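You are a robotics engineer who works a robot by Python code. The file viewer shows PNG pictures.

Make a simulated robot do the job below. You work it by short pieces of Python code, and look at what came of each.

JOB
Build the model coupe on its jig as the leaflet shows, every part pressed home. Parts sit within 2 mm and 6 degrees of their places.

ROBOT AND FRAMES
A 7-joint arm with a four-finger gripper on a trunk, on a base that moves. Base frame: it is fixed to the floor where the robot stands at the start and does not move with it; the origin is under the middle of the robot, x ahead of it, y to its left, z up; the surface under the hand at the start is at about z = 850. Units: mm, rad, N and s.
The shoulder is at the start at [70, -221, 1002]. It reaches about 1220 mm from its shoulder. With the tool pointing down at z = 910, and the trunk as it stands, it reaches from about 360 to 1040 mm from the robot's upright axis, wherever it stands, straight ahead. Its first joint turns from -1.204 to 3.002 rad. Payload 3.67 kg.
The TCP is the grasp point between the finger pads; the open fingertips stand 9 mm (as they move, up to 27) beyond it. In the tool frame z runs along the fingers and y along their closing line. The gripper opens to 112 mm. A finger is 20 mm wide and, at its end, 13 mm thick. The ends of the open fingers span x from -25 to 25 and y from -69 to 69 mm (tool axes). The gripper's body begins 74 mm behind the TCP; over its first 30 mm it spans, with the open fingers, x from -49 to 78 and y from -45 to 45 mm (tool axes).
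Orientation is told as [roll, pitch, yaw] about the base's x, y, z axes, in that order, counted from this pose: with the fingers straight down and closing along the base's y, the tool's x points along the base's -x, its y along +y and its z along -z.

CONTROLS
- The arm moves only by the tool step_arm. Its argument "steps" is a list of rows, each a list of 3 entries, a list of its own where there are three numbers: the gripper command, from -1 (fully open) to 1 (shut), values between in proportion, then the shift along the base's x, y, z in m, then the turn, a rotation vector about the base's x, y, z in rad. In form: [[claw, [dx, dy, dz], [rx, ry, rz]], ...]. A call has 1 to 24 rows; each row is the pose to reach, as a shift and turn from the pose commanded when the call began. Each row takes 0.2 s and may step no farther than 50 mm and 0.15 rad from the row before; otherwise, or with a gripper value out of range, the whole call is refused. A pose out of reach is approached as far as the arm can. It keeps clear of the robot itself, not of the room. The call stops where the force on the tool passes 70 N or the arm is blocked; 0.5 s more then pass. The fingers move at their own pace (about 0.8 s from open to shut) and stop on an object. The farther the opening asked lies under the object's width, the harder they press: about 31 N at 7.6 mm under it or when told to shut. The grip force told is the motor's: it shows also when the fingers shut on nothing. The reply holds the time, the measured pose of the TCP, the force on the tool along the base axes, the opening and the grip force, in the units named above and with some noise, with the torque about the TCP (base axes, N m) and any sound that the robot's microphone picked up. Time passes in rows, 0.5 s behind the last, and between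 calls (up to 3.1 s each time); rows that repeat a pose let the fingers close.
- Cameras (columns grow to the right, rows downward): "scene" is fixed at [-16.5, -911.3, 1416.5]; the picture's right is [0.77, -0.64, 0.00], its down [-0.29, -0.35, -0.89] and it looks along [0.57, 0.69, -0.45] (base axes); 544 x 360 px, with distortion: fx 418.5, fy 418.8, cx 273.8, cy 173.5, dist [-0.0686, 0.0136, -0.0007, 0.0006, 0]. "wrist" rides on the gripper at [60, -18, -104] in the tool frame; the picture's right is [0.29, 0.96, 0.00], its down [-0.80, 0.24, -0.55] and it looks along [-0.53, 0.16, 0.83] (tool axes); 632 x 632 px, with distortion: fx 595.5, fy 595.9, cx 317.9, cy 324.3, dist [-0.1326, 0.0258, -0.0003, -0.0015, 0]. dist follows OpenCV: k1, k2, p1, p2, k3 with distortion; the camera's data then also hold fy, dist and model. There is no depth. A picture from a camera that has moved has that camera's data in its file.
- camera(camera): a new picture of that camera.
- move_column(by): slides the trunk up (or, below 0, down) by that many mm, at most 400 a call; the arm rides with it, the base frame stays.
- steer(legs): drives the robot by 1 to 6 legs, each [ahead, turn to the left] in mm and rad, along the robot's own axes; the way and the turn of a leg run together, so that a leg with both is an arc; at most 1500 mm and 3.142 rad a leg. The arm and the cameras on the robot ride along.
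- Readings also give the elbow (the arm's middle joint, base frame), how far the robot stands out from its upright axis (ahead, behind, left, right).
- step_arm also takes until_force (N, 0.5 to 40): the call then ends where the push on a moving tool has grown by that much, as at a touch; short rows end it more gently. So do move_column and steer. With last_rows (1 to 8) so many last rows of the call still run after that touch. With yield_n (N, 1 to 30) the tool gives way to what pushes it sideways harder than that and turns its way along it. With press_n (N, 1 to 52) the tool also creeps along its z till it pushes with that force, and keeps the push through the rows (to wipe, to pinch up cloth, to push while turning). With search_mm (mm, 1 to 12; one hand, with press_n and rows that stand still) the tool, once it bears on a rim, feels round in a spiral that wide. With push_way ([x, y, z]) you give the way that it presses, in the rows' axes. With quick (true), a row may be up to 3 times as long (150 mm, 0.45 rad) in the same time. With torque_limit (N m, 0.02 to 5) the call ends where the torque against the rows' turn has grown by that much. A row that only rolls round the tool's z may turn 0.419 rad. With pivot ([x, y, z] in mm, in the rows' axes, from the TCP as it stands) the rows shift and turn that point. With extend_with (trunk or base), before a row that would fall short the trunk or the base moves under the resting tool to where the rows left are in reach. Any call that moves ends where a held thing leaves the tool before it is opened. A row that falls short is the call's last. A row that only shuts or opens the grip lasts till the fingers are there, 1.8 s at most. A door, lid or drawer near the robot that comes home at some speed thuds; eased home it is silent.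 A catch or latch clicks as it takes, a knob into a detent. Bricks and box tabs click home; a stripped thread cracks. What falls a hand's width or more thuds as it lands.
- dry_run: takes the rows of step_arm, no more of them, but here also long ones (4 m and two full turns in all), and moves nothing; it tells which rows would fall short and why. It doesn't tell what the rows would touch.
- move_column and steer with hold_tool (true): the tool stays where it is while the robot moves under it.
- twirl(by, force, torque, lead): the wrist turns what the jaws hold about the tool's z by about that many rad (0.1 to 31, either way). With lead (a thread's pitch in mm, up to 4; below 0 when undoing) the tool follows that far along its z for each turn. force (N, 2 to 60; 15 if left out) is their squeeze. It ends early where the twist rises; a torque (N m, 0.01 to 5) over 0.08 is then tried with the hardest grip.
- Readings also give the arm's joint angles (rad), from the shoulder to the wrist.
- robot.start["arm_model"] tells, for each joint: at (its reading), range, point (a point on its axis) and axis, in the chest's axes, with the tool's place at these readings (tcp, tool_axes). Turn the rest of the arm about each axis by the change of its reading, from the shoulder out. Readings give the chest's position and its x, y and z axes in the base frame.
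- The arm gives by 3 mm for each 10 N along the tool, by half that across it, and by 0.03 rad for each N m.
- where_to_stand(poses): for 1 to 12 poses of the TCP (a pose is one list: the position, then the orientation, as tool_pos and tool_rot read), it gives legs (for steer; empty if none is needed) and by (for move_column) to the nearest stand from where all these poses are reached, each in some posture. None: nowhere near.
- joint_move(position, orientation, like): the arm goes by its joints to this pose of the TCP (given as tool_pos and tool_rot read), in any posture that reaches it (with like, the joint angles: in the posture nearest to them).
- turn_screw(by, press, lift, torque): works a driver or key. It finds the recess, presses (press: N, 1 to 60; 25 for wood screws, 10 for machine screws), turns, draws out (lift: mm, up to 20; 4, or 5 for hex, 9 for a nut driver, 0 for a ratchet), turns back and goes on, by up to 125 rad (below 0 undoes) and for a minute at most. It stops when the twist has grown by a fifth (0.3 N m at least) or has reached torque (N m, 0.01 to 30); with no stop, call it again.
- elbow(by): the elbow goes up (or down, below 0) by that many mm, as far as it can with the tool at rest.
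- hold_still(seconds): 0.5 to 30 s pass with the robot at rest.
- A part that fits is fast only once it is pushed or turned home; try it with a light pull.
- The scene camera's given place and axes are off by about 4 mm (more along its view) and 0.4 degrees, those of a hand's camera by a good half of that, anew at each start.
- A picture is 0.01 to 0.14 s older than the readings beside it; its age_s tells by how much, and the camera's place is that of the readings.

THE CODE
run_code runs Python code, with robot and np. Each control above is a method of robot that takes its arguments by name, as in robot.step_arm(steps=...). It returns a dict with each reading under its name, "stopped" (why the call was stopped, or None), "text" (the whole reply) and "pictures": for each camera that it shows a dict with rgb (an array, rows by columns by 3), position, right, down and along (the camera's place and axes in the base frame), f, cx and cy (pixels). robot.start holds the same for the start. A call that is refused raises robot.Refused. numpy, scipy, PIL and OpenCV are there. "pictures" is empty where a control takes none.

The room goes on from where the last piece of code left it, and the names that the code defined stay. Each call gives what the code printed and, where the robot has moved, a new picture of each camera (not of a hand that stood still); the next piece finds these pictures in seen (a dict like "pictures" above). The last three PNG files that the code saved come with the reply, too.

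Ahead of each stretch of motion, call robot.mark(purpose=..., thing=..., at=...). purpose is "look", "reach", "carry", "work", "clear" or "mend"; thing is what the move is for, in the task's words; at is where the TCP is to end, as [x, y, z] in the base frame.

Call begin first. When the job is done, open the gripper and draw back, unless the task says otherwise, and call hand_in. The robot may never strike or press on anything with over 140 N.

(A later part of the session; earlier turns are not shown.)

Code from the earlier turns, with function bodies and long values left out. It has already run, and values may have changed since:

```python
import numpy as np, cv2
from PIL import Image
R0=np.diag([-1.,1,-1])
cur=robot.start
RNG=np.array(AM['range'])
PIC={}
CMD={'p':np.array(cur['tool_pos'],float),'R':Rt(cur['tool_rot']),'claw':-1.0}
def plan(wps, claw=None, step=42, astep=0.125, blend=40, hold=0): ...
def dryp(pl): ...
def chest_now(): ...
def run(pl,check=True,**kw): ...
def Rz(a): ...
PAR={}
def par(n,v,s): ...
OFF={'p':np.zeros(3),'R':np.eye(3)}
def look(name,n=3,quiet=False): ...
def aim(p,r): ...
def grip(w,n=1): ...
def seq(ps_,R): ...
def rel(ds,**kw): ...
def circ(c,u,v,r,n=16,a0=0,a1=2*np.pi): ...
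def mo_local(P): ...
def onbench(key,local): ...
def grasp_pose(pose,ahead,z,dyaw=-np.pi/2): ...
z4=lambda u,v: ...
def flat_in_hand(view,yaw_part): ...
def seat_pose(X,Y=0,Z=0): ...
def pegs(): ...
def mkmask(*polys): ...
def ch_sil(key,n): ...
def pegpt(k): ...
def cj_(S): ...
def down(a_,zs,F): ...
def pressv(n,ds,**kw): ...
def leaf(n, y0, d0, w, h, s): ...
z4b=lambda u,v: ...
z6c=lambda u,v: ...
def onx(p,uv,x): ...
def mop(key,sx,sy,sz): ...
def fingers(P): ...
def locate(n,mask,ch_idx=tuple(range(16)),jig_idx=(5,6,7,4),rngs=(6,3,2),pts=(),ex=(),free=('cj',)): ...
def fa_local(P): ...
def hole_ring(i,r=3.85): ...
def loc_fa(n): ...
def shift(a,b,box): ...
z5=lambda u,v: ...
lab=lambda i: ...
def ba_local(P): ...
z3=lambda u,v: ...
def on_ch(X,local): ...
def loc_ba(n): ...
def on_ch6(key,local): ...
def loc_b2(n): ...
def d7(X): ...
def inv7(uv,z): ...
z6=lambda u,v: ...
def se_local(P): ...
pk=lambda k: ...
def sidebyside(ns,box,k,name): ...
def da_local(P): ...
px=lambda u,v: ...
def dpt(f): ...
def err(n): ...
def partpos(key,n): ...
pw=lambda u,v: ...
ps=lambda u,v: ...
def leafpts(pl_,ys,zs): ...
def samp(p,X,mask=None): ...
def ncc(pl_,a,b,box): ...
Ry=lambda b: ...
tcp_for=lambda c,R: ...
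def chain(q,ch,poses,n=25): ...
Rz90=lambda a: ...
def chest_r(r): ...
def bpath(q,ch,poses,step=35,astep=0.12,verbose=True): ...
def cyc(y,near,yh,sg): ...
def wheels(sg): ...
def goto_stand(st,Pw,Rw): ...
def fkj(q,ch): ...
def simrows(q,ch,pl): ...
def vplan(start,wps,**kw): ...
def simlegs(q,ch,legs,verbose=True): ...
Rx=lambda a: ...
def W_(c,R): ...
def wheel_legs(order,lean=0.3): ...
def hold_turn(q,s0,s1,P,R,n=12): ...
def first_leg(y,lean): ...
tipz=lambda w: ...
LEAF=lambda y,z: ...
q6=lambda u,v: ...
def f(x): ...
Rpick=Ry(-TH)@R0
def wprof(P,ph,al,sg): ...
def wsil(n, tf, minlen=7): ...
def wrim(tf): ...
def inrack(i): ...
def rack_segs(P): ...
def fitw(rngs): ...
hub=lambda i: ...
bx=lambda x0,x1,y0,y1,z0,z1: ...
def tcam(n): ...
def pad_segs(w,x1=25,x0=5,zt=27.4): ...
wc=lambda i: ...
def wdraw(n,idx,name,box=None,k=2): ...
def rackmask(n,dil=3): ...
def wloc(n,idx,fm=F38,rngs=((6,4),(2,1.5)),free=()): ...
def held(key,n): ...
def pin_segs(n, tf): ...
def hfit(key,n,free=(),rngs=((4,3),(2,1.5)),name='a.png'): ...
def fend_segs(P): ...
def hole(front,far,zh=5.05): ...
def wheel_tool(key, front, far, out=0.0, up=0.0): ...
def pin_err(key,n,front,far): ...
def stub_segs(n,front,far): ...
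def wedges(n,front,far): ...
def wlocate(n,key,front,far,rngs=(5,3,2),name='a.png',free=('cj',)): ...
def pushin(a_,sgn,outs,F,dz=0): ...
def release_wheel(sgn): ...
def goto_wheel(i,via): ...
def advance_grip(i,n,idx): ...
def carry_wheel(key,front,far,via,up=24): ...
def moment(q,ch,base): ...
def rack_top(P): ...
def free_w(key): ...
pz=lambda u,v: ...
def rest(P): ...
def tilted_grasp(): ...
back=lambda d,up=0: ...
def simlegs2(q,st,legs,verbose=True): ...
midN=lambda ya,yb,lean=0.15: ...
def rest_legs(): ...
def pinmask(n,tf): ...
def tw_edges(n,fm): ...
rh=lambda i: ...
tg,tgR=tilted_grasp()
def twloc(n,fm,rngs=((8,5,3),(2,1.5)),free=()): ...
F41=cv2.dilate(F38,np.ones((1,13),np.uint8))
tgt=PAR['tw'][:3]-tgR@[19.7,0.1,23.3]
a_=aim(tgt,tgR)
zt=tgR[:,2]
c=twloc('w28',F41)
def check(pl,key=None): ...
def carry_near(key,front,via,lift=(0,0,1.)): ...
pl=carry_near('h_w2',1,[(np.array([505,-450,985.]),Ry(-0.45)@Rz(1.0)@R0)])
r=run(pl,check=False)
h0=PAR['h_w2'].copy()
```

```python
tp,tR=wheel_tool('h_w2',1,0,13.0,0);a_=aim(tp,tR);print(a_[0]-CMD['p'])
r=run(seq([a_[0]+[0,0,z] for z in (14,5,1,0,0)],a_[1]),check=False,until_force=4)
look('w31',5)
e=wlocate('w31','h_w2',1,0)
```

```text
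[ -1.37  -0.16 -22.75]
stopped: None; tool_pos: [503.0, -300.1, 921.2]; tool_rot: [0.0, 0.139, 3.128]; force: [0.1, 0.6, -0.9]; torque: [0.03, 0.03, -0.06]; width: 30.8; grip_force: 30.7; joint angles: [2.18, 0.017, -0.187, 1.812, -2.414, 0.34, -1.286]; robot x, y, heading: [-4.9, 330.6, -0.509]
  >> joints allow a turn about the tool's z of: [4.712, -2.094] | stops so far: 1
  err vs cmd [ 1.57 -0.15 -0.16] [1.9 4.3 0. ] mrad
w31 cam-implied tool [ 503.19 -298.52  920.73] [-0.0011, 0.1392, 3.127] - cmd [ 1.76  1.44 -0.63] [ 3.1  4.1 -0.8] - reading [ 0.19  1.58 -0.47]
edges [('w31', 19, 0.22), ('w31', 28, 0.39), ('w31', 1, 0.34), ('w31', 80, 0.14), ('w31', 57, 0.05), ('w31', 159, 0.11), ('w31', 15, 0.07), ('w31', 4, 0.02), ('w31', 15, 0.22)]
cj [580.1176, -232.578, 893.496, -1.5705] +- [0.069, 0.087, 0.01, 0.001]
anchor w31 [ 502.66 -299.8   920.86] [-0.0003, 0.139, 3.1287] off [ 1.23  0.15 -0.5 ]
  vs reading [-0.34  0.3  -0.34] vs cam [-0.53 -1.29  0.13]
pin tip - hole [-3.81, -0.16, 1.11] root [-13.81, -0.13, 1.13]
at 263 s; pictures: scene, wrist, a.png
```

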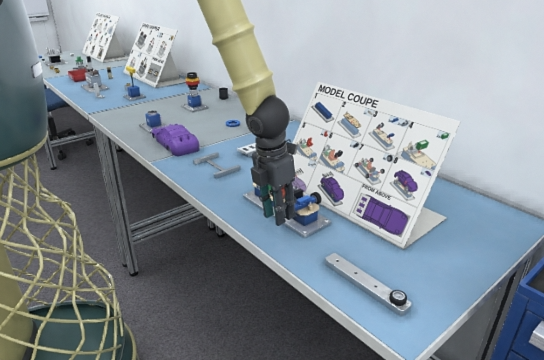

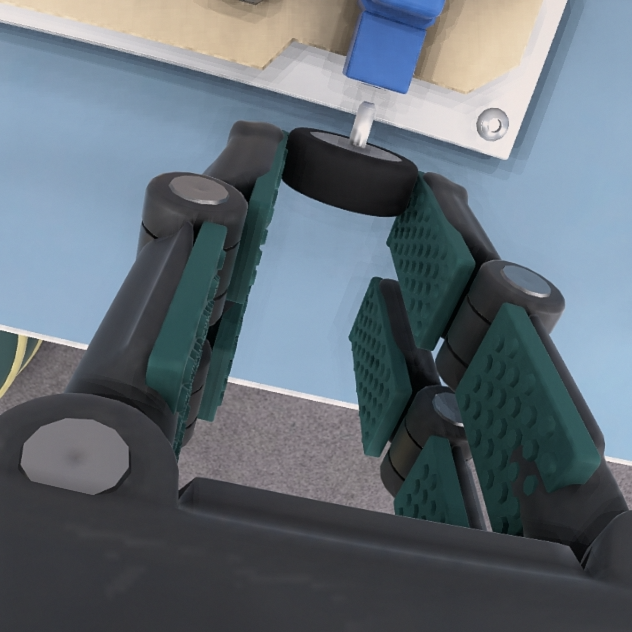

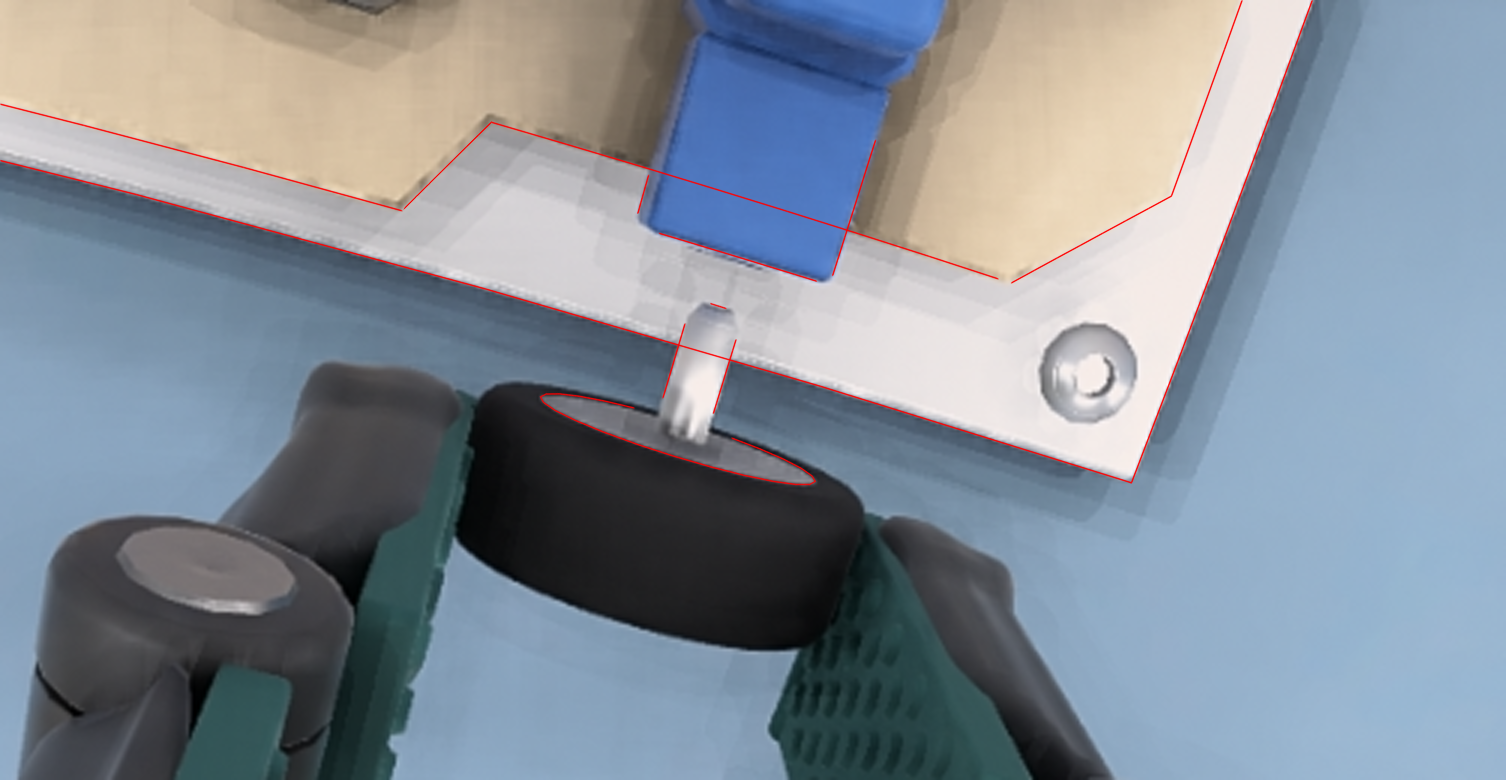

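```python
tp,tR=wheel_tool('h_w2',1,0,0,0);a_=aim(tp,tR)
robot.mark(purpose='work',thing='wheel',at=[float(x) for x in tp])
r=pushin(a_,-1,[12.5,11,9.5,8,6,3.5,1,-1.5,-3.5,-5.5,-5.5,-5.5],12,0.0)
look('w32',4)
e=wlocate('w32','h_w2',1,0)
```

```text
stopped: stopped in row 11: the force on the tool changed by as much as was asked; the commanded pose now lies on the row's line, as far along as the tool got; tool_pos: [515.9, -301.0, 919.6]; tool_rot: [-0.003, 0.14, 3.134]; force: [-4.9, -0.3, 0.5]; torque: [-0.04, -0.02, 0.04]; width: 30.8; grip_force: 30.6; joint angles: [2.166, -0.007, -0.194, 1.78, -2.41, 0.367, -1.272]; robot x, y, heading: [-4.9, 330.5, -0.509]
  >> joints allow a turn about the tool's z of: [4.538, -2.094] | heard: snap | stops so far: 1 | stopped in row 11: the force on the tool changed by as much as was asked; the commanded pose now lies on the row's line, as far along as the tool got
w32 cam-implied tool [ 516.45 -298.48  919.92] [-0.0019, 0.1368, 3.1345] - cmd [ 1.78  1.41 -0.24] [3.8 6.5 6.8] - reading [0.55 2.52 0.32]
edges [('w32', 17, 0.57), ('w32', 31, 0.16), ('w32', 8, 0.09), ('w32', 68, 0.06), ('w32', 73, 0.12), ('w32', 59, 0.37), ('w32', 4, 0.07), ('w32', 15, 0.23)]
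cj [580.4344, -232.4264, 893.4951, -1.5688] +- [0.072, 0.087, 0.01, 0.001]
anchor w32 [ 516.57 -299.72  920.15] [-0.0026, 0.1395, 3.1325] off [ 1.89  0.17 -0.01]
  vs reading [0.67 1.28 0.55] vs cam [ 0.12 -1.24  0.23]
pin tip - hole [9.67, 0.03, 0.42] root [-0.33, 0.03, 0.44]
at 266 s; pictures: scene, wrist, a.png
```

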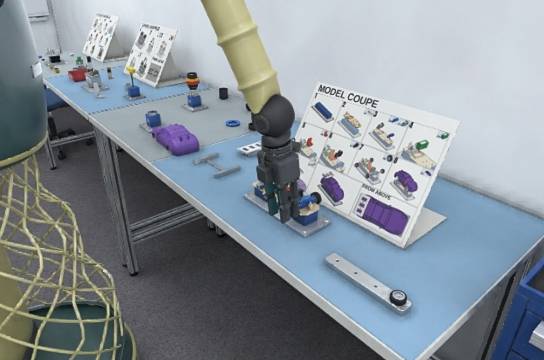

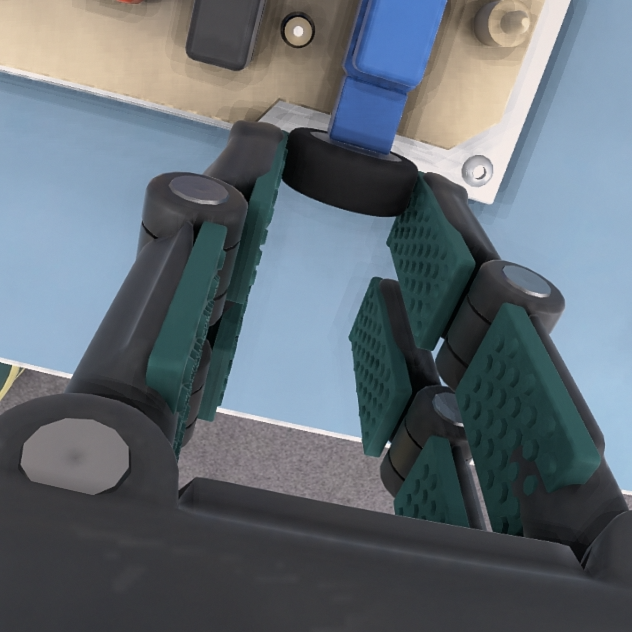

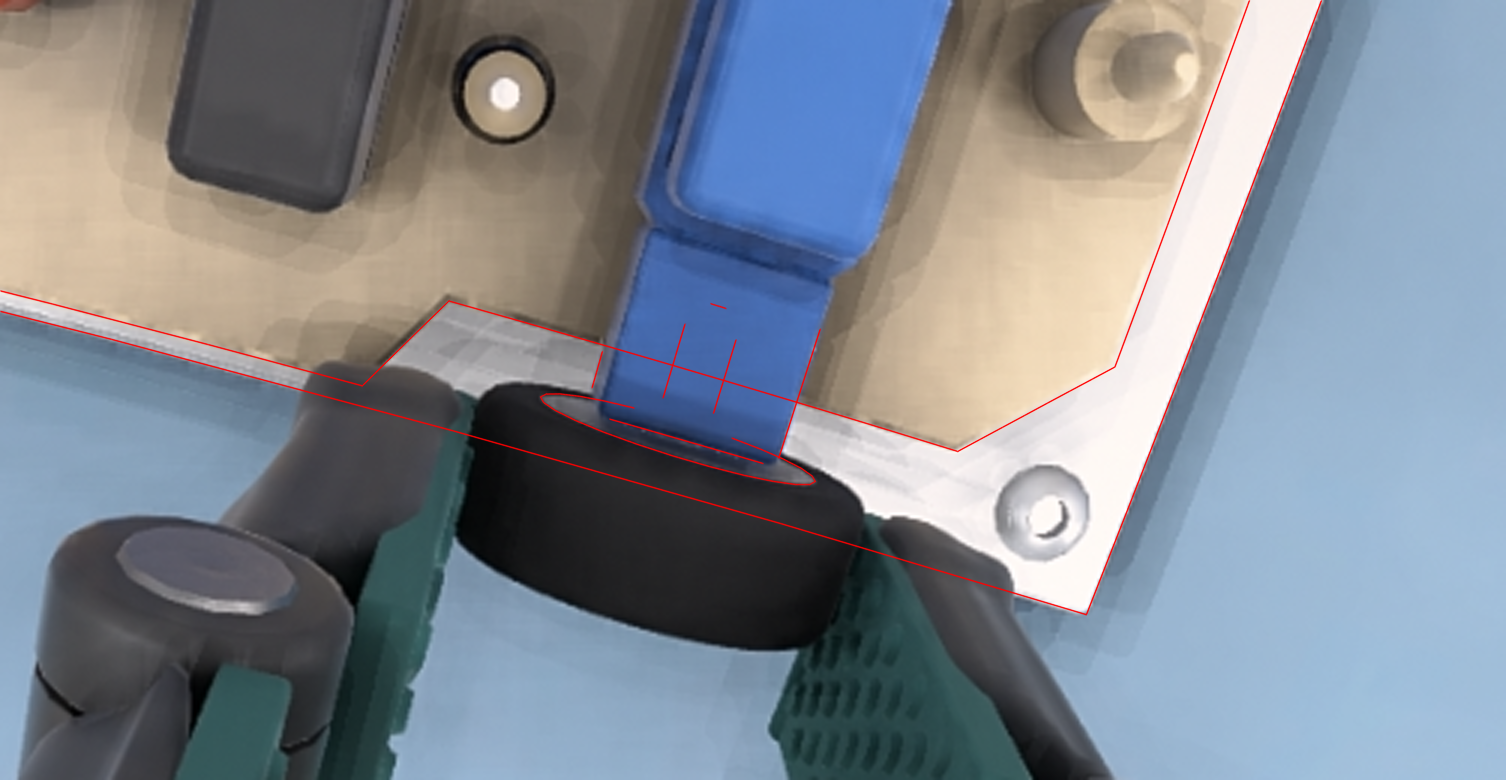

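```python
r=rel([[-1.6,0,0],[-2.8,0,0],[-2.8,0,0],[-2.8,0,0],[-2.8,0,0]])
look('w33',3,True)
sidebyside(['w32','w33'],(300,100,420,190),5,'a.png')
```

```text
stopped: None; tool_pos: [515.7, -299.9, 920.7]; tool_rot: [-0.003, 0.141, 3.133]; force: [0.6, -0.2, 1.8]; torque: [0.0, -0.08, -0.01]; width: 30.8; grip_force: 30.4; joint angles: [2.168, -0.003, -0.19, 1.784, -2.409, 0.361, -1.276]; robot x, y, heading: [-4.9, 330.5, -0.509]
  >> mean force: [0.39, -0.96, 0.76] | joints allow a turn about the tool's z of: [4.712, -2.094] | stops so far: 1
at 267 s; pictures: scene, wrist, a.png
```

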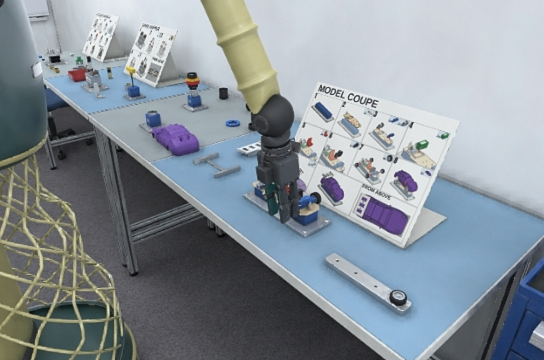

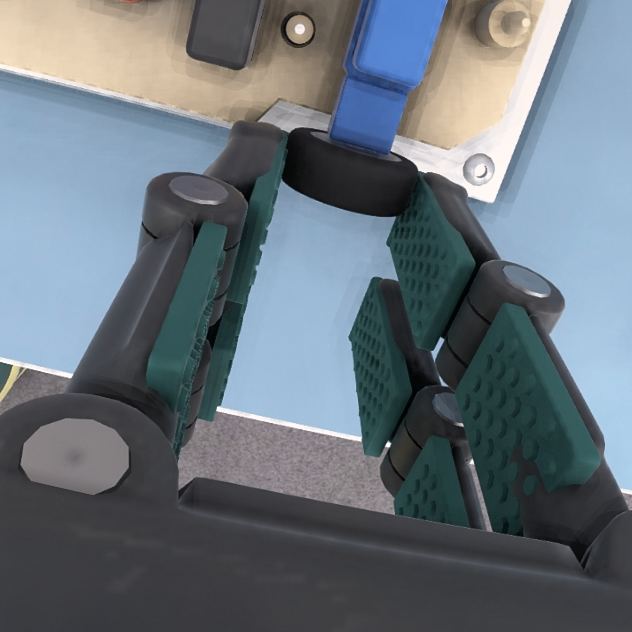

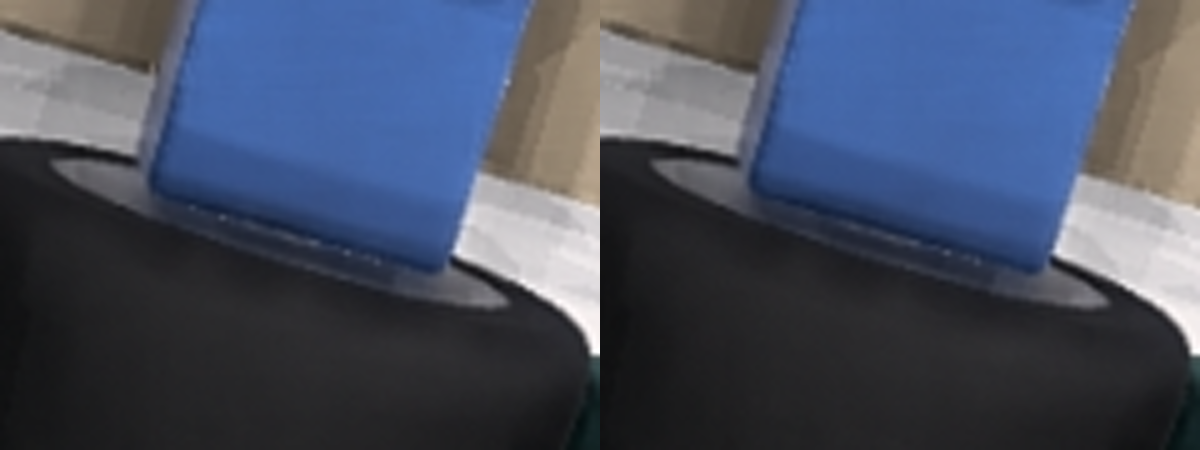

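```python
r=rel([[-1.0,0,0]]*4)
look('w34',3,True)
sidebyside(['w32','w34'],(300,100,420,190),5,'a.png')
```

```text
stopped: None; tool_pos: [513.4, -299.1, 920.8]; tool_rot: [-0.003, 0.14, 3.133]; force: [-0.4, -0.5, -0.1]; torque: [-0.03, 0.01, -0.03]; width: 30.8; grip_force: 30.7; joint angles: [2.168, -0.002, -0.192, 1.787, -2.409, 0.36, -1.278]; robot x, y, heading: [-4.9, 330.6, -0.509]
  >> mean force: [0.04, -0.32, 0.43] | joints allow a turn about the tool's z of: [4.712, -2.094] | heard: pop | stops so far: 1
at 268 s; pictures: scene, wrist, a.png
```

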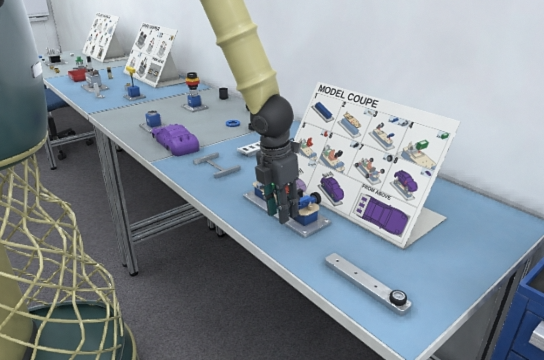

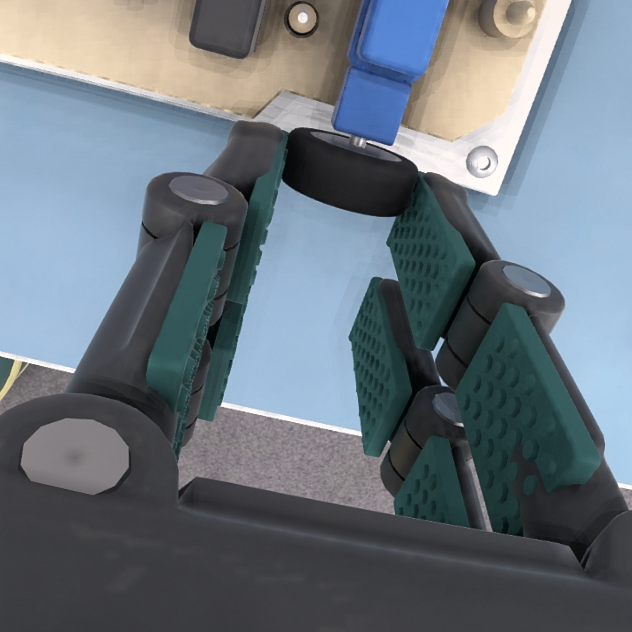

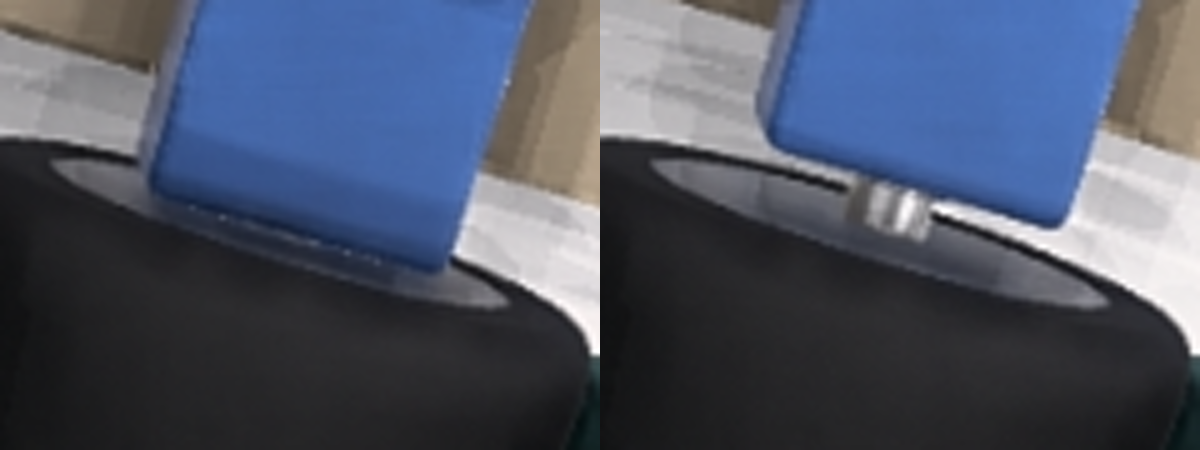

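```python
robot.mark(purpose='mend',thing='wheel',at=[float(x) for x in tp])
r=rel([[-3,0,0],[-6,0,0],[-6,0,0]])
r=rel([[3,0,0],[6,0,0],[8,0,0],[10,0,0],[13,0,0],[16,0,0],[19,0,0],[19,0,0],[19,0,0]])
look('w35',3,True)
sidebyside(['w32','w35'],(300,100,420,190),5,'a.png')
```

```text
stopped: None; tool_pos: [508.3, -299.8, 920.7]; tool_rot: [-0.003, 0.14, 3.133]; force: [1.4, -0.3, 0.6]; torque: [0.02, -0.04, 0.0]; width: 30.8; grip_force: 30.4; joint angles: [2.173, 0.007, -0.188, 1.801, -2.407, 0.349, -1.288]; robot x, y, heading: [-4.9, 330.6, -0.509]
  >> joints allow a turn about the tool's z of: [4.712, -2.094] | stops so far: 1
stopped: None; tool_pos: [516.5, -300.2, 920.7]; tool_rot: [-0.003, 0.127, 3.132]; force: [-26.4, -1.8, 4.7]; torque: [-0.05, 0.24, 0.12]; width: 30.8; grip_force: 30.7; joint angles: [2.157, -0.026, -0.206, 1.768, -2.407, 0.389, -1.262]; robot x, y, heading: [-5.0, 330.6, -0.511]
  >> mean force: [-26.24, -0.99, 5.6] | joints allow a turn about the tool's z of: [4.538, -2.094] | heard: snap | stops so far: 1
at 270 s; pictures: scene, wrist, a.png
```

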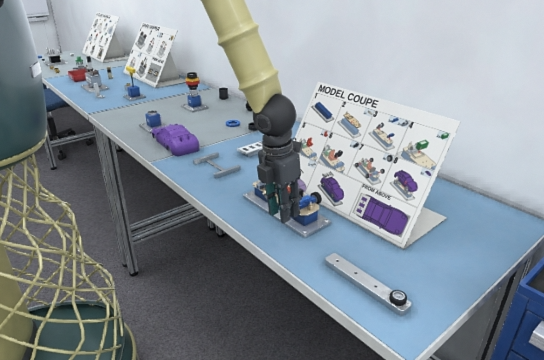

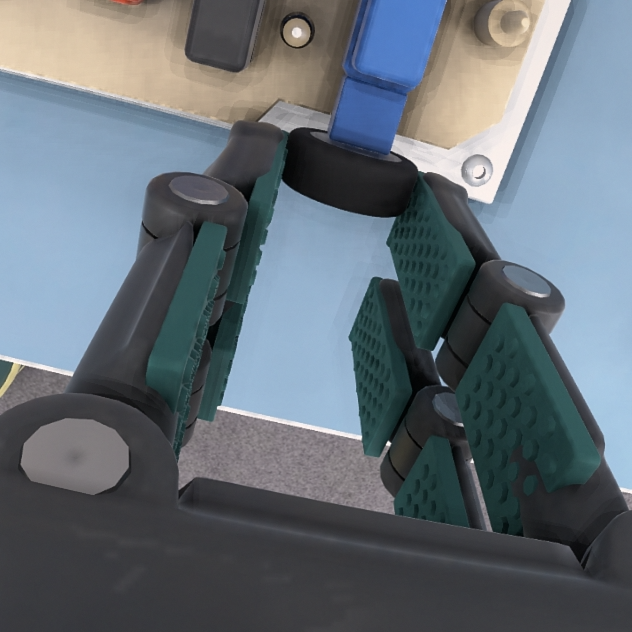

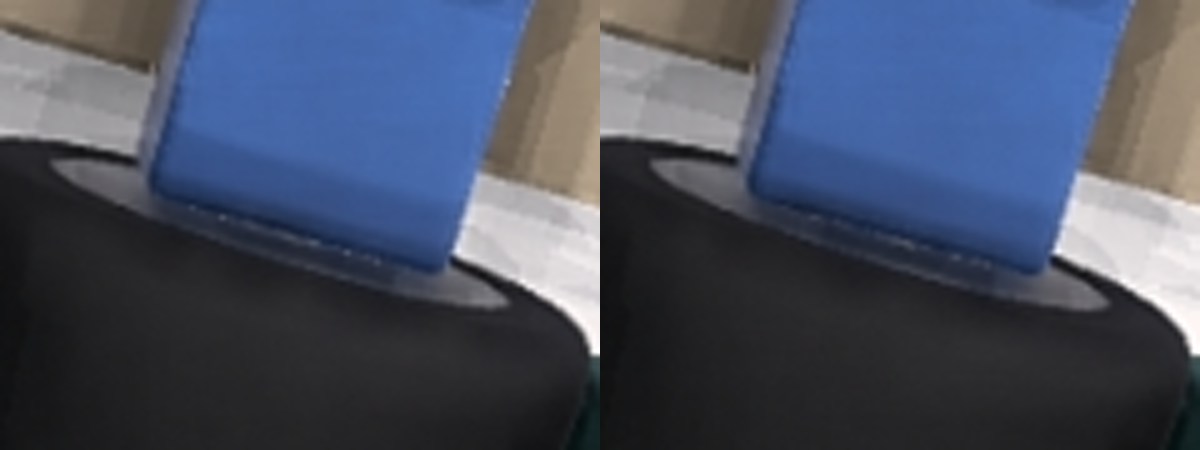

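```python
robot.mark(purpose='work',thing='wheel',at=[float(x) for x in tp])
r=rel([[-5,0,0],[-9,0,0],[-11.5,0,0],[-11.5,0,0],[-11.5,0,0]])
for k in range(4):
    if 'pop' in r['text'] or r['mean force'][0]>2.2: break
    r=rel([[-0.6,0,0]]*3)
look('w36',3,True)
sidebyside(['w35','w36'],(300,100,420,190),5,'a.png')
```

```text
stopped: None; tool_pos: [516.3, -299.4, 920.3]; tool_rot: [-0.002, 0.14, 3.133]; force: [1.4, 0.8, 1.1]; torque: [0.03, 0.0, 0.02]; width: 30.8; grip_force: 30.9; joint angles: [2.166, -0.007, -0.195, 1.784, -2.4, 0.367, -1.281]; robot x, y, heading: [-4.8, 330.5, -0.509]
  >> mean force: [0.2, -0.18, 0.22] | joints allow a turn about the tool's z of: [4.538, -2.094] | stops so far: 1
stopped: None; tool_pos: [516.1, -299.6, 920.2]; tool_rot: [-0.002, 0.142, 3.131]; force: [2.7, -0.2, 0.7]; torque: [0.03, -0.06, 0.01]; width: 30.8; grip_force: 30.6; joint angles: [2.168, -0.005, -0.194, 1.784, -2.4, 0.363, -1.283]; robot x, y, heading: [-4.9, 330.6, -0.509]
  >> mean force: [3.22, 0.23, 0.7] | joints allow a turn about the tool's z of: [4.712, -2.094] | stops so far: 1
at 272 s; pictures: scene, wrist, a.png
```

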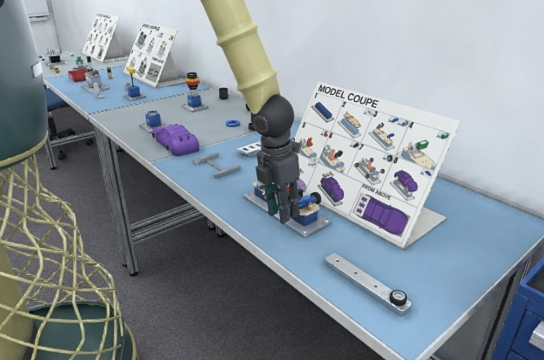

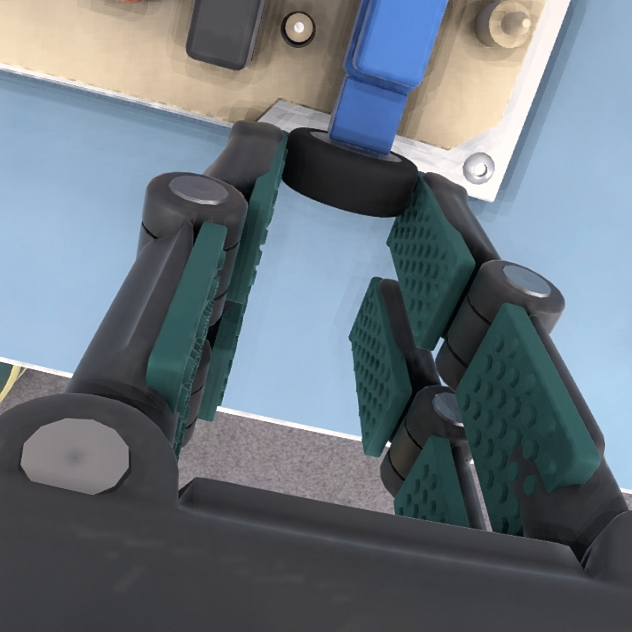

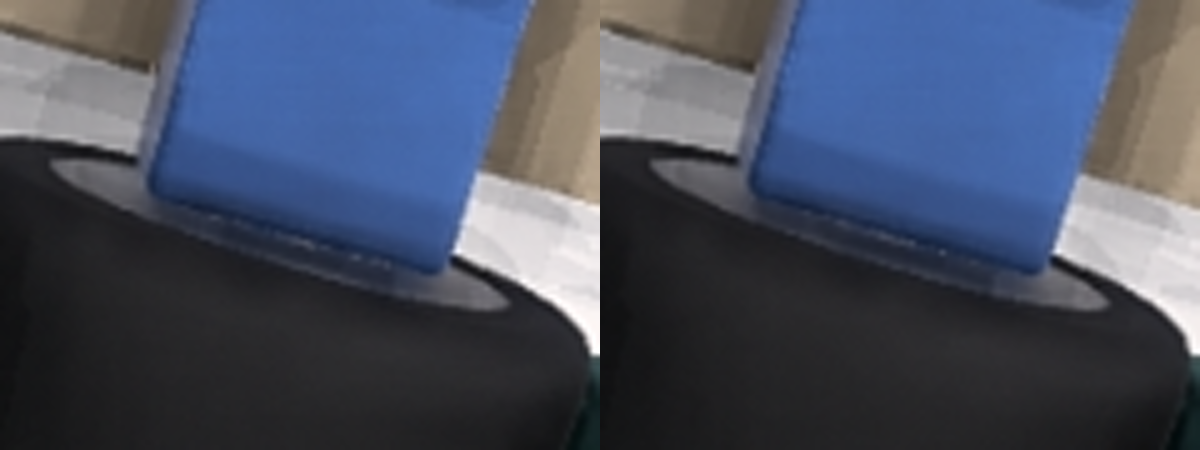

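```python
release_wheel(-1.0)
look('w37',2,True)
gp=tcp_for(wc(3),Rpick);robot.mark(purpose='reach',thing='wheel',at=[float(x) for x in gp])
OFF['p']=np.array([0.4,0,0.5]);OFF['R']=np.eye(3)
pl=plan([(CMD['p']+[-4,0,45],CMD['R']),midN(-618,-300,0.2),aim(gp+[-34,0,42],Ry(-np.radians(74))@R0),aim(gp+[-22,0,14],Rpick)],step=34,astep=0.135,blend=45,hold=3)
check(pl);print(dryp(pl))
Image.fromarray(PIC['w37']['rgb']).save('b.png')
```

```text
stopped: None; tool_pos: [513.9, -299.9, 927.0]; tool_rot: [-0.002, 0.142, 3.131]; force: [1.3, -0.5, -0.4]; torque: [-0.02, -0.01, -0.01]; width: 37.7; grip_force: 0.0; joint angles: [2.178, -0.009, -0.197, 1.791, -2.398, 0.37, -1.283]; robot x, y, heading: [-4.9, 330.6, -0.509]
  >> joints allow a turn about the tool's z of: [4.538, -2.094] | stops so far: 1
  err vs cmd [ 2.47 -0.04 -1.08] [3.9 1.3 3.3] mrad
rows 31 q end [1.77, 0.79, 0.09, 1.23, -1.48, 1.1, 0.45] step [0.08, 0.04, 0.07, 0.05, 0.06, 0.06, 0.1] marg 0.38 s6 0.37 err 0.0 lat -507 fwd 465
   [510, -300, 946] low [489, -268, 916] cam [574, -283, 1062]
   [506, -326, 975] low [480, -348, 940] cam [564, -341, 1094]
   [505, -362, 978] low [477, -367, 938] cam [542, -416, 1094]
   [503, -398, 980] low [480, -387, 939] cam [508, -481, 1085]
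   [501, -435, 983] low [498, -458, 940] cam [469, -531, 1069]
   [497, -473, 981] low [492, -484, 933] cam [430, -571, 1040]
   [488, -515, 968] low [487, -510, 919] cam [395, -608, 990]
   [479, -557, 955] low [485, -539, 910] cam [367, -628, 942]
   [470, -600, 942] low [482, -604, 896] cam [348, -635, 902]
   [478, -618, 908] low [362, -636, 846] cam [362, -636, 846]
   [478, -618, 908] low [362, -636, 846] cam [362, -636, 846]
every row is in reach
at 273 s; pictures: scene, wrist, b.png
```

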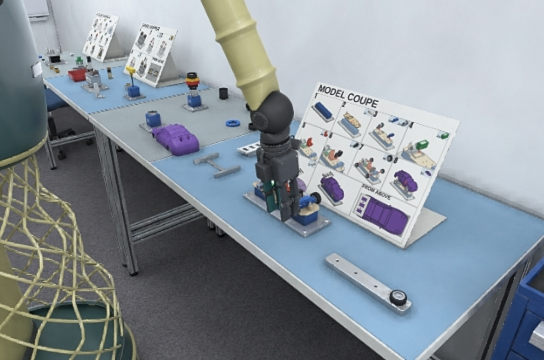

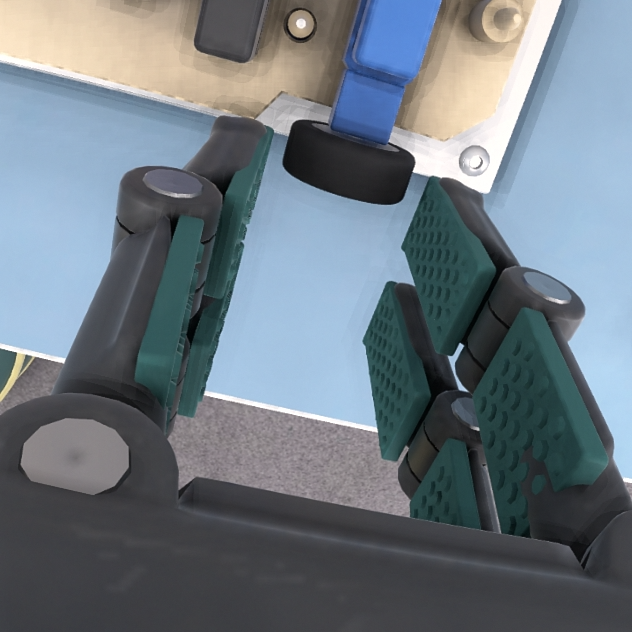

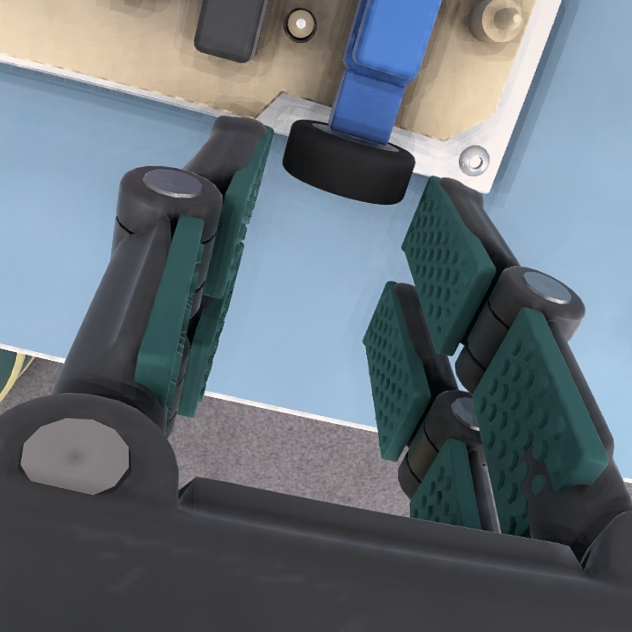

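```python
pl=plan([(CMD['p']+[-4,0,45],CMD['R']),midN(-618,-300,0.2),aim(gp+[-32,0,45],Ry(-np.radians(72))@R0)],step=40,astep=0.148,blend=45,hold=0);print(len(pl))
r=run(pl,check=False);print(r['chest axes'][2])
if not r['stopped'] and np.hypot(*r['chest axes'][2][:2])<0.006:
    r=run(plan([aim(gp+[-17,0,9],Rpick)],step=20,astep=0.07,hold=2),check=False);print(r['chest axes'][2])
    look('w38',4)
    wloc('w38',[3],rngs=((14,9,5),(2,1.5)))
    wdraw('w38',[3],'a.png',(150,0,600,220),3)
```

```text
25
stopped: None; tool_pos: [472.0, -618.7, 938.5]; tool_rot: [-0.004, -1.263, 0.004]; force: [-0.2, 0.2, -0.9]; torque: [0.01, 0.05, 0.01]; width: 37.7; grip_force: 0.1; joint angles: [1.927, 0.763, -0.04, 1.316, -1.532, 0.969, 0.518]; robot x, y, heading: [-4.9, 330.6, -0.509]
  >> joints allow a turn about the tool's z of: [2.443, -3.491] | stops so far: 1
  err vs cmd [ 3.69 -1.1  -0.6 ] [-1.2 -6.4  0.2] mrad
[-0.0002, -0.0011, 1.0]
stopped: None; tool_pos: [486.4, -617.5, 903.2]; tool_rot: [-0.026, -1.416, 0.022]; force: [0.0, -0.3, 0.0]; torque: [0.0, 0.02, 0.02]; width: 37.7; grip_force: 0.0; joint angles: [1.754, 0.778, 0.091, 1.211, -1.459, 1.096, 0.452]; robot x, y, heading: [-4.9, 330.6, -0.509]
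  >> mean force: [0.08, -0.32, 0.21] | joints allow a turn about the tool's z of: [2.443, -3.491] | stops so far: 1
  err vs cmd [3.09 0.1  0.1 ] [-4.  -2.3 -3.7] mrad
[-0.0001, -0.0008, 1.0]
w38 cam-implied tool [ 488.67 -617.59  904.03] [-0.0314, -1.4151, 0.0257] - cmd [5.36 0.01 0.93] [-4.9 -1.5 -5.3] - reading [ 2.27 -0.09  0.83]
edges [('w38', 63, 0.09)]
anchor w38 [ 486.35 -617.13  903.9 ] [-0.0274, -1.4158, 0.0229] off [3.03 0.47 0.79]
 wheel in tool [27.32 -0.19 38.79] tool-target [-14.37   0.47   9.29] vs reading [-0.05  0.37  0.7 ]
at 281 s; pictures: scene, wrist, a.png
```

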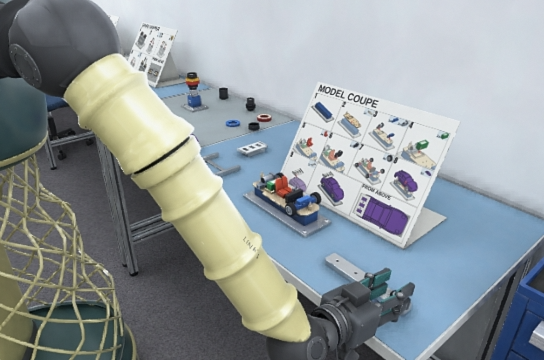

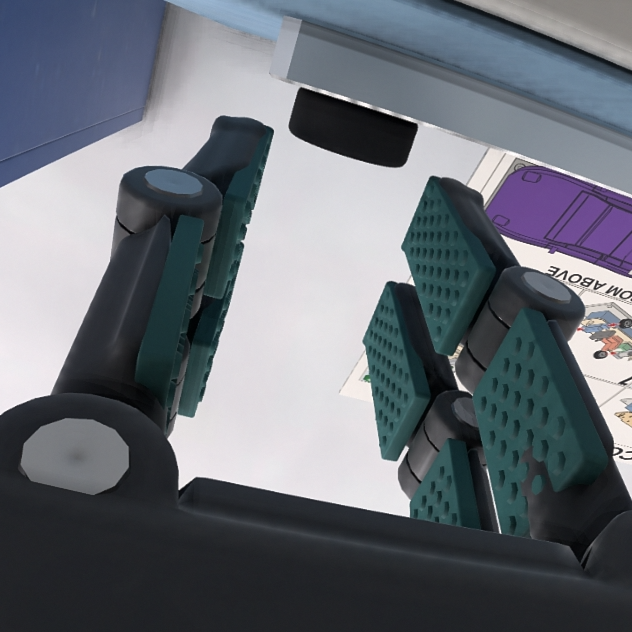

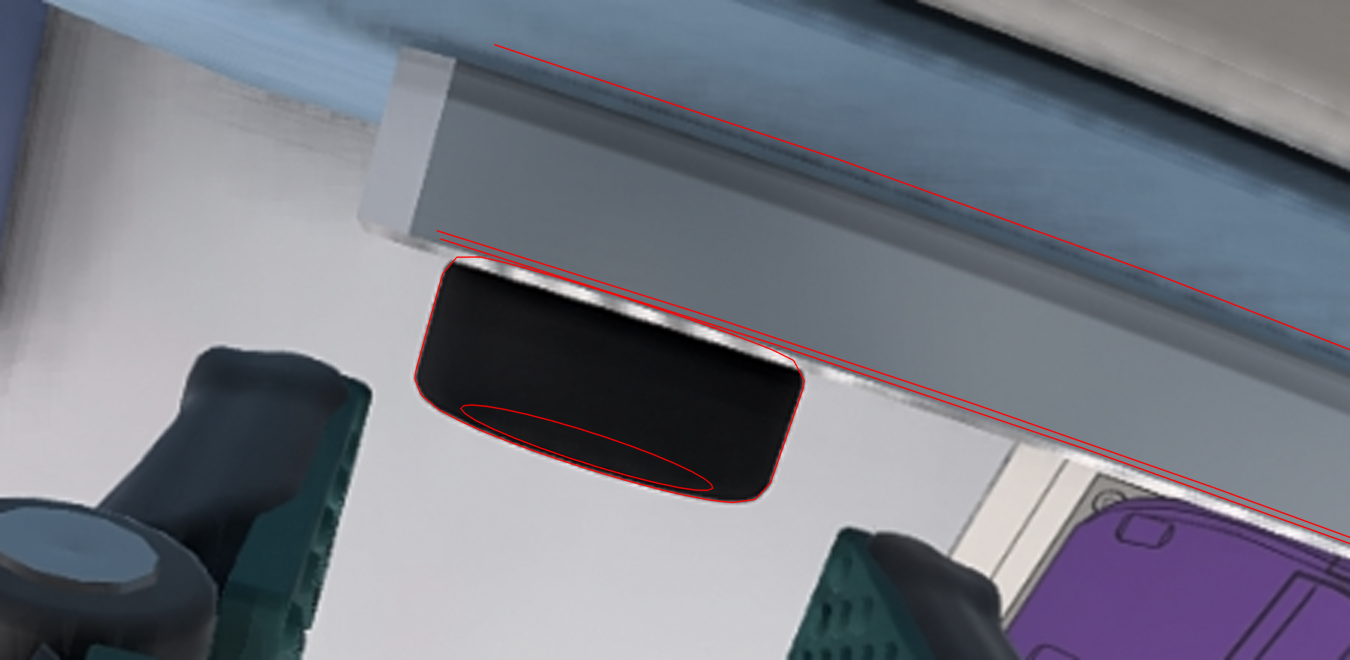

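```python
ok=advance_grip(3,'w39',[3])
```

```text
stopped: None; tool_pos: [500.8, -618.7, 894.3]; tool_rot: [0.01, -1.418, -0.011]; force: [0.8, 0.5, 0.4]; torque: [0.0, 0.02, 0.01]; width: 37.7; grip_force: 0.0; joint angles: [1.716, 0.756, 0.11, 1.166, -1.445, 1.098, 0.473]; robot x, y, heading: [-4.9, 330.6, -0.509]
  >> joints allow a turn about the tool's z of: [2.443, -3.491] | stops so far: 1
  err vs cmd [ 3.12 -0.63  0.09] [-2.7 -6.4 -5.3] mrad
w39 cam-implied tool [ 501.27 -617.62  894.45] [0.0095, -1.4206, -0.0107] - cmd [3.59 0.45 0.24] [-2.8 -9.  -5.5] - reading [0.47 1.08 0.15]
edges [('w39', 62, 0.07)]
anchor w39 [ 500.27 -618.58  894.67] [0.0066, -1.4196, -0.0078] off [ 2.59 -0.51  0.46]
 wheel in tool [20.44  0.99 23.53] tool-target [-0.44 -0.98  0.07] vs reading [-0.53  0.12  0.37]
stopped: None; tool_pos: [501.3, -618.7, 894.6]; tool_rot: [0.016, -1.421, -0.018]; force: [-1.0, 0.4, 0.0]; torque: [0.01, -0.03, -0.02]; width: 30.6; grip_force: 30.4; joint angles: [1.716, 0.756, 0.11, 1.166, -1.445, 1.098, 0.475]; robot x, y, heading: [-4.9, 330.6, -0.509]
  >> mean force: [-0.21, 0.05, 0.27] | joints allow a turn about the tool's z of: [2.443, -3.491] | stops so far: 1
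at 282 s; pictures: scene, wrist
```

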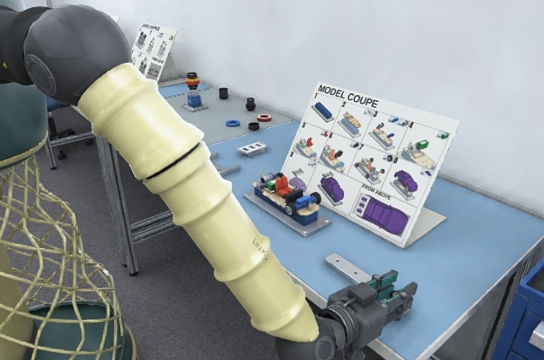

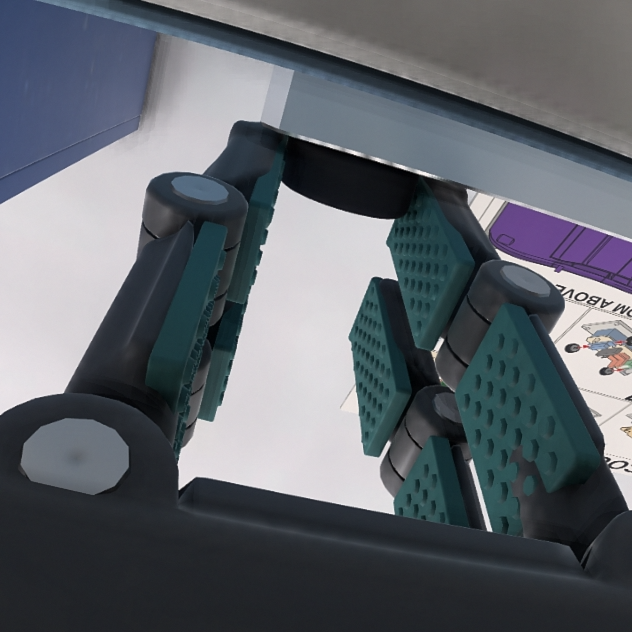

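```python
def carry_near(key,front,via,lift=(0,0,1.),off=(2.8,0,0)):
    tp,tR=wheel_tool(key,front,0,0,0);robot.mark(purpose='carry',thing='wheel',at=[float(x) for x in tp])
    p0,R_0=CMD['p'].copy(),CMD['R'].copy();lift=np.array(lift)
    first=seq([p0+lift*z for z in (5,16)],R_0)
    OFF['p']=np.array(off,float);OFF['R']=np.eye(3)
    a_=aim(*wheel_tool(key,front,0,14,24))
    return first+vplan((first[-1][1],R_0),[(p0+lift*55,R_0)]+via+[(a_[0]+[-3,0,30],a_[1]),a_],step=38,astep=0.14,blend=45,hold=3)
pl=carry_near('h_w3',0,[(np.array([495,-400,995.]),Rx(0.2)@Ry(-0.75)@Rz(np.pi/2)@R0)])
check(pl);print(dryp(pl))
```

```text
rows 32 q end [2.28, -0.11, -0.05, 2.02, -2.16, 0.21, -1.41] step [0.07, 0.05, 0.04, 0.05, 0.05, 0.07, 0.12] marg 0.28 s6 0.21 err 0.0 lat -500 fwd 453
   [498, -618, 899] low [381, -636, 837] cam [381, -636, 837]
   [498, -608, 951] low [381, -634, 892] cam [381, -634, 892]
   [497, -549, 964] low [511, -562, 920] cam [385, -614, 933]
   [496, -490, 976] low [498, -481, 928] cam [399, -581, 984]
   [495, -431, 988] low [492, -439, 940] cam [422, -531, 1039]
   [495, -374, 993] low [492, -395, 949] cam [456, -471, 1075]
   [496, -319, 987] low [474, -305, 946] cam [495, -404, 1090]
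   [496, -264, 982] low [469, -267, 941] cam [529, -321, 1098]
   [496, -210, 977] low [471, -230, 941] cam [552, -227, 1097]
   [498, -166, 957] low [478, -134, 927] cam [561, -148, 1074]
   [500, -166, 943] low [479, -134, 912] cam [562, -148, 1059]
every row is in reach
at 282 s; pictures: scene, wrist
```

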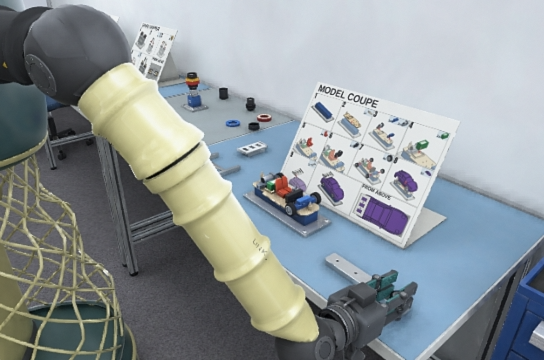

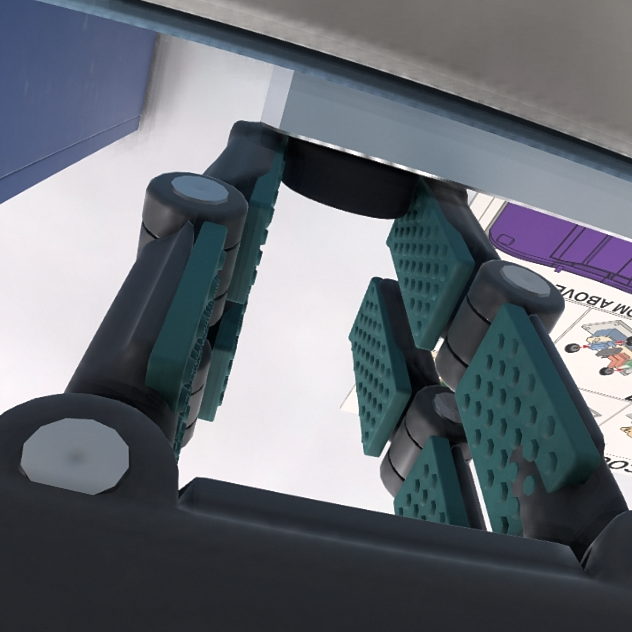

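```python
r=run(pl,check=False);print(r['chest axes'][2])
look('w40',5)
hfit('h_w3','w40',name='b.png')
e=wlocate('w40','h_w3',0,0,rngs=(12,8,5,3,2))
```

```text
stopped: None; tool_pos: [504.3, -166.4, 941.5]; tool_rot: [-0.008, 0.151, -3.137]; force: [0.6, -0.2, 0.2]; torque: [0.04, -0.01, 0.0]; width: 30.6; grip_force: 30.1; joint angles: [2.279, -0.117, -0.059, 2.007, -2.19, 0.237, -1.375]; robot x, y, heading: [-4.9, 330.6, -0.509]
  >> mean force: [-0.11, 0.01, -0.39] | joints allow a turn about the tool's z of: [1.222, -2.094] | stops so far: 1
  err vs cmd [ 4.67 -0.47 -1.08] [7.9 6.1 3.8] mrad
[0.0002, -0.0008, 1.0]
w40 cam-implied tool [ 503.68 -165.73  941.98] [-0.011, 0.1476, -3.1374] - cmd [ 4.05  0.2  -0.6 ] [10.8  9.5  3.8] - reading [-0.62  0.67  0.48]
edges [('w40', 60, 0.07), ('w40', 15, 0.07), ('w40', 21, 0.16)]
h_w3 [20.74, 0.19, 22.6, -0.0, -0.0] +- [0.048, 0.032, 0.157, 0.001, 0.001]
h_w3 [20.735, 0.192, 22.598, -0.004, -0.0]
edges [('w40', 64, 0.7), ('w40', 10, 0.13), ('w40', 28, 0.06), ('w40', 10, 0.23), ('w40', 21, 0.1), ('w40', 132, 0.12), ('w40', 15, 0.08), ('w40', 3, 0.38), ('w40', 10, 0.2)]
cj [580.4428, -232.1974, 893.4951, -1.5713] +- [0.077, 0.088, 0.01, 0.001]
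anchor w40 [ 503.63 -166.87  942.07] [-0.0097, 0.1489, -3.135] off [ 4.   -0.94 -0.51]
  vs reading [-0.67 -0.47  0.57] vs cam [-0.05 -1.15  0.09]
pin tip - hole [-2.99, -0.81, 24.12] root [-12.99, -0.94, 24.2]
at 289 s; pictures: scene, wrist, b.png, a.png
```

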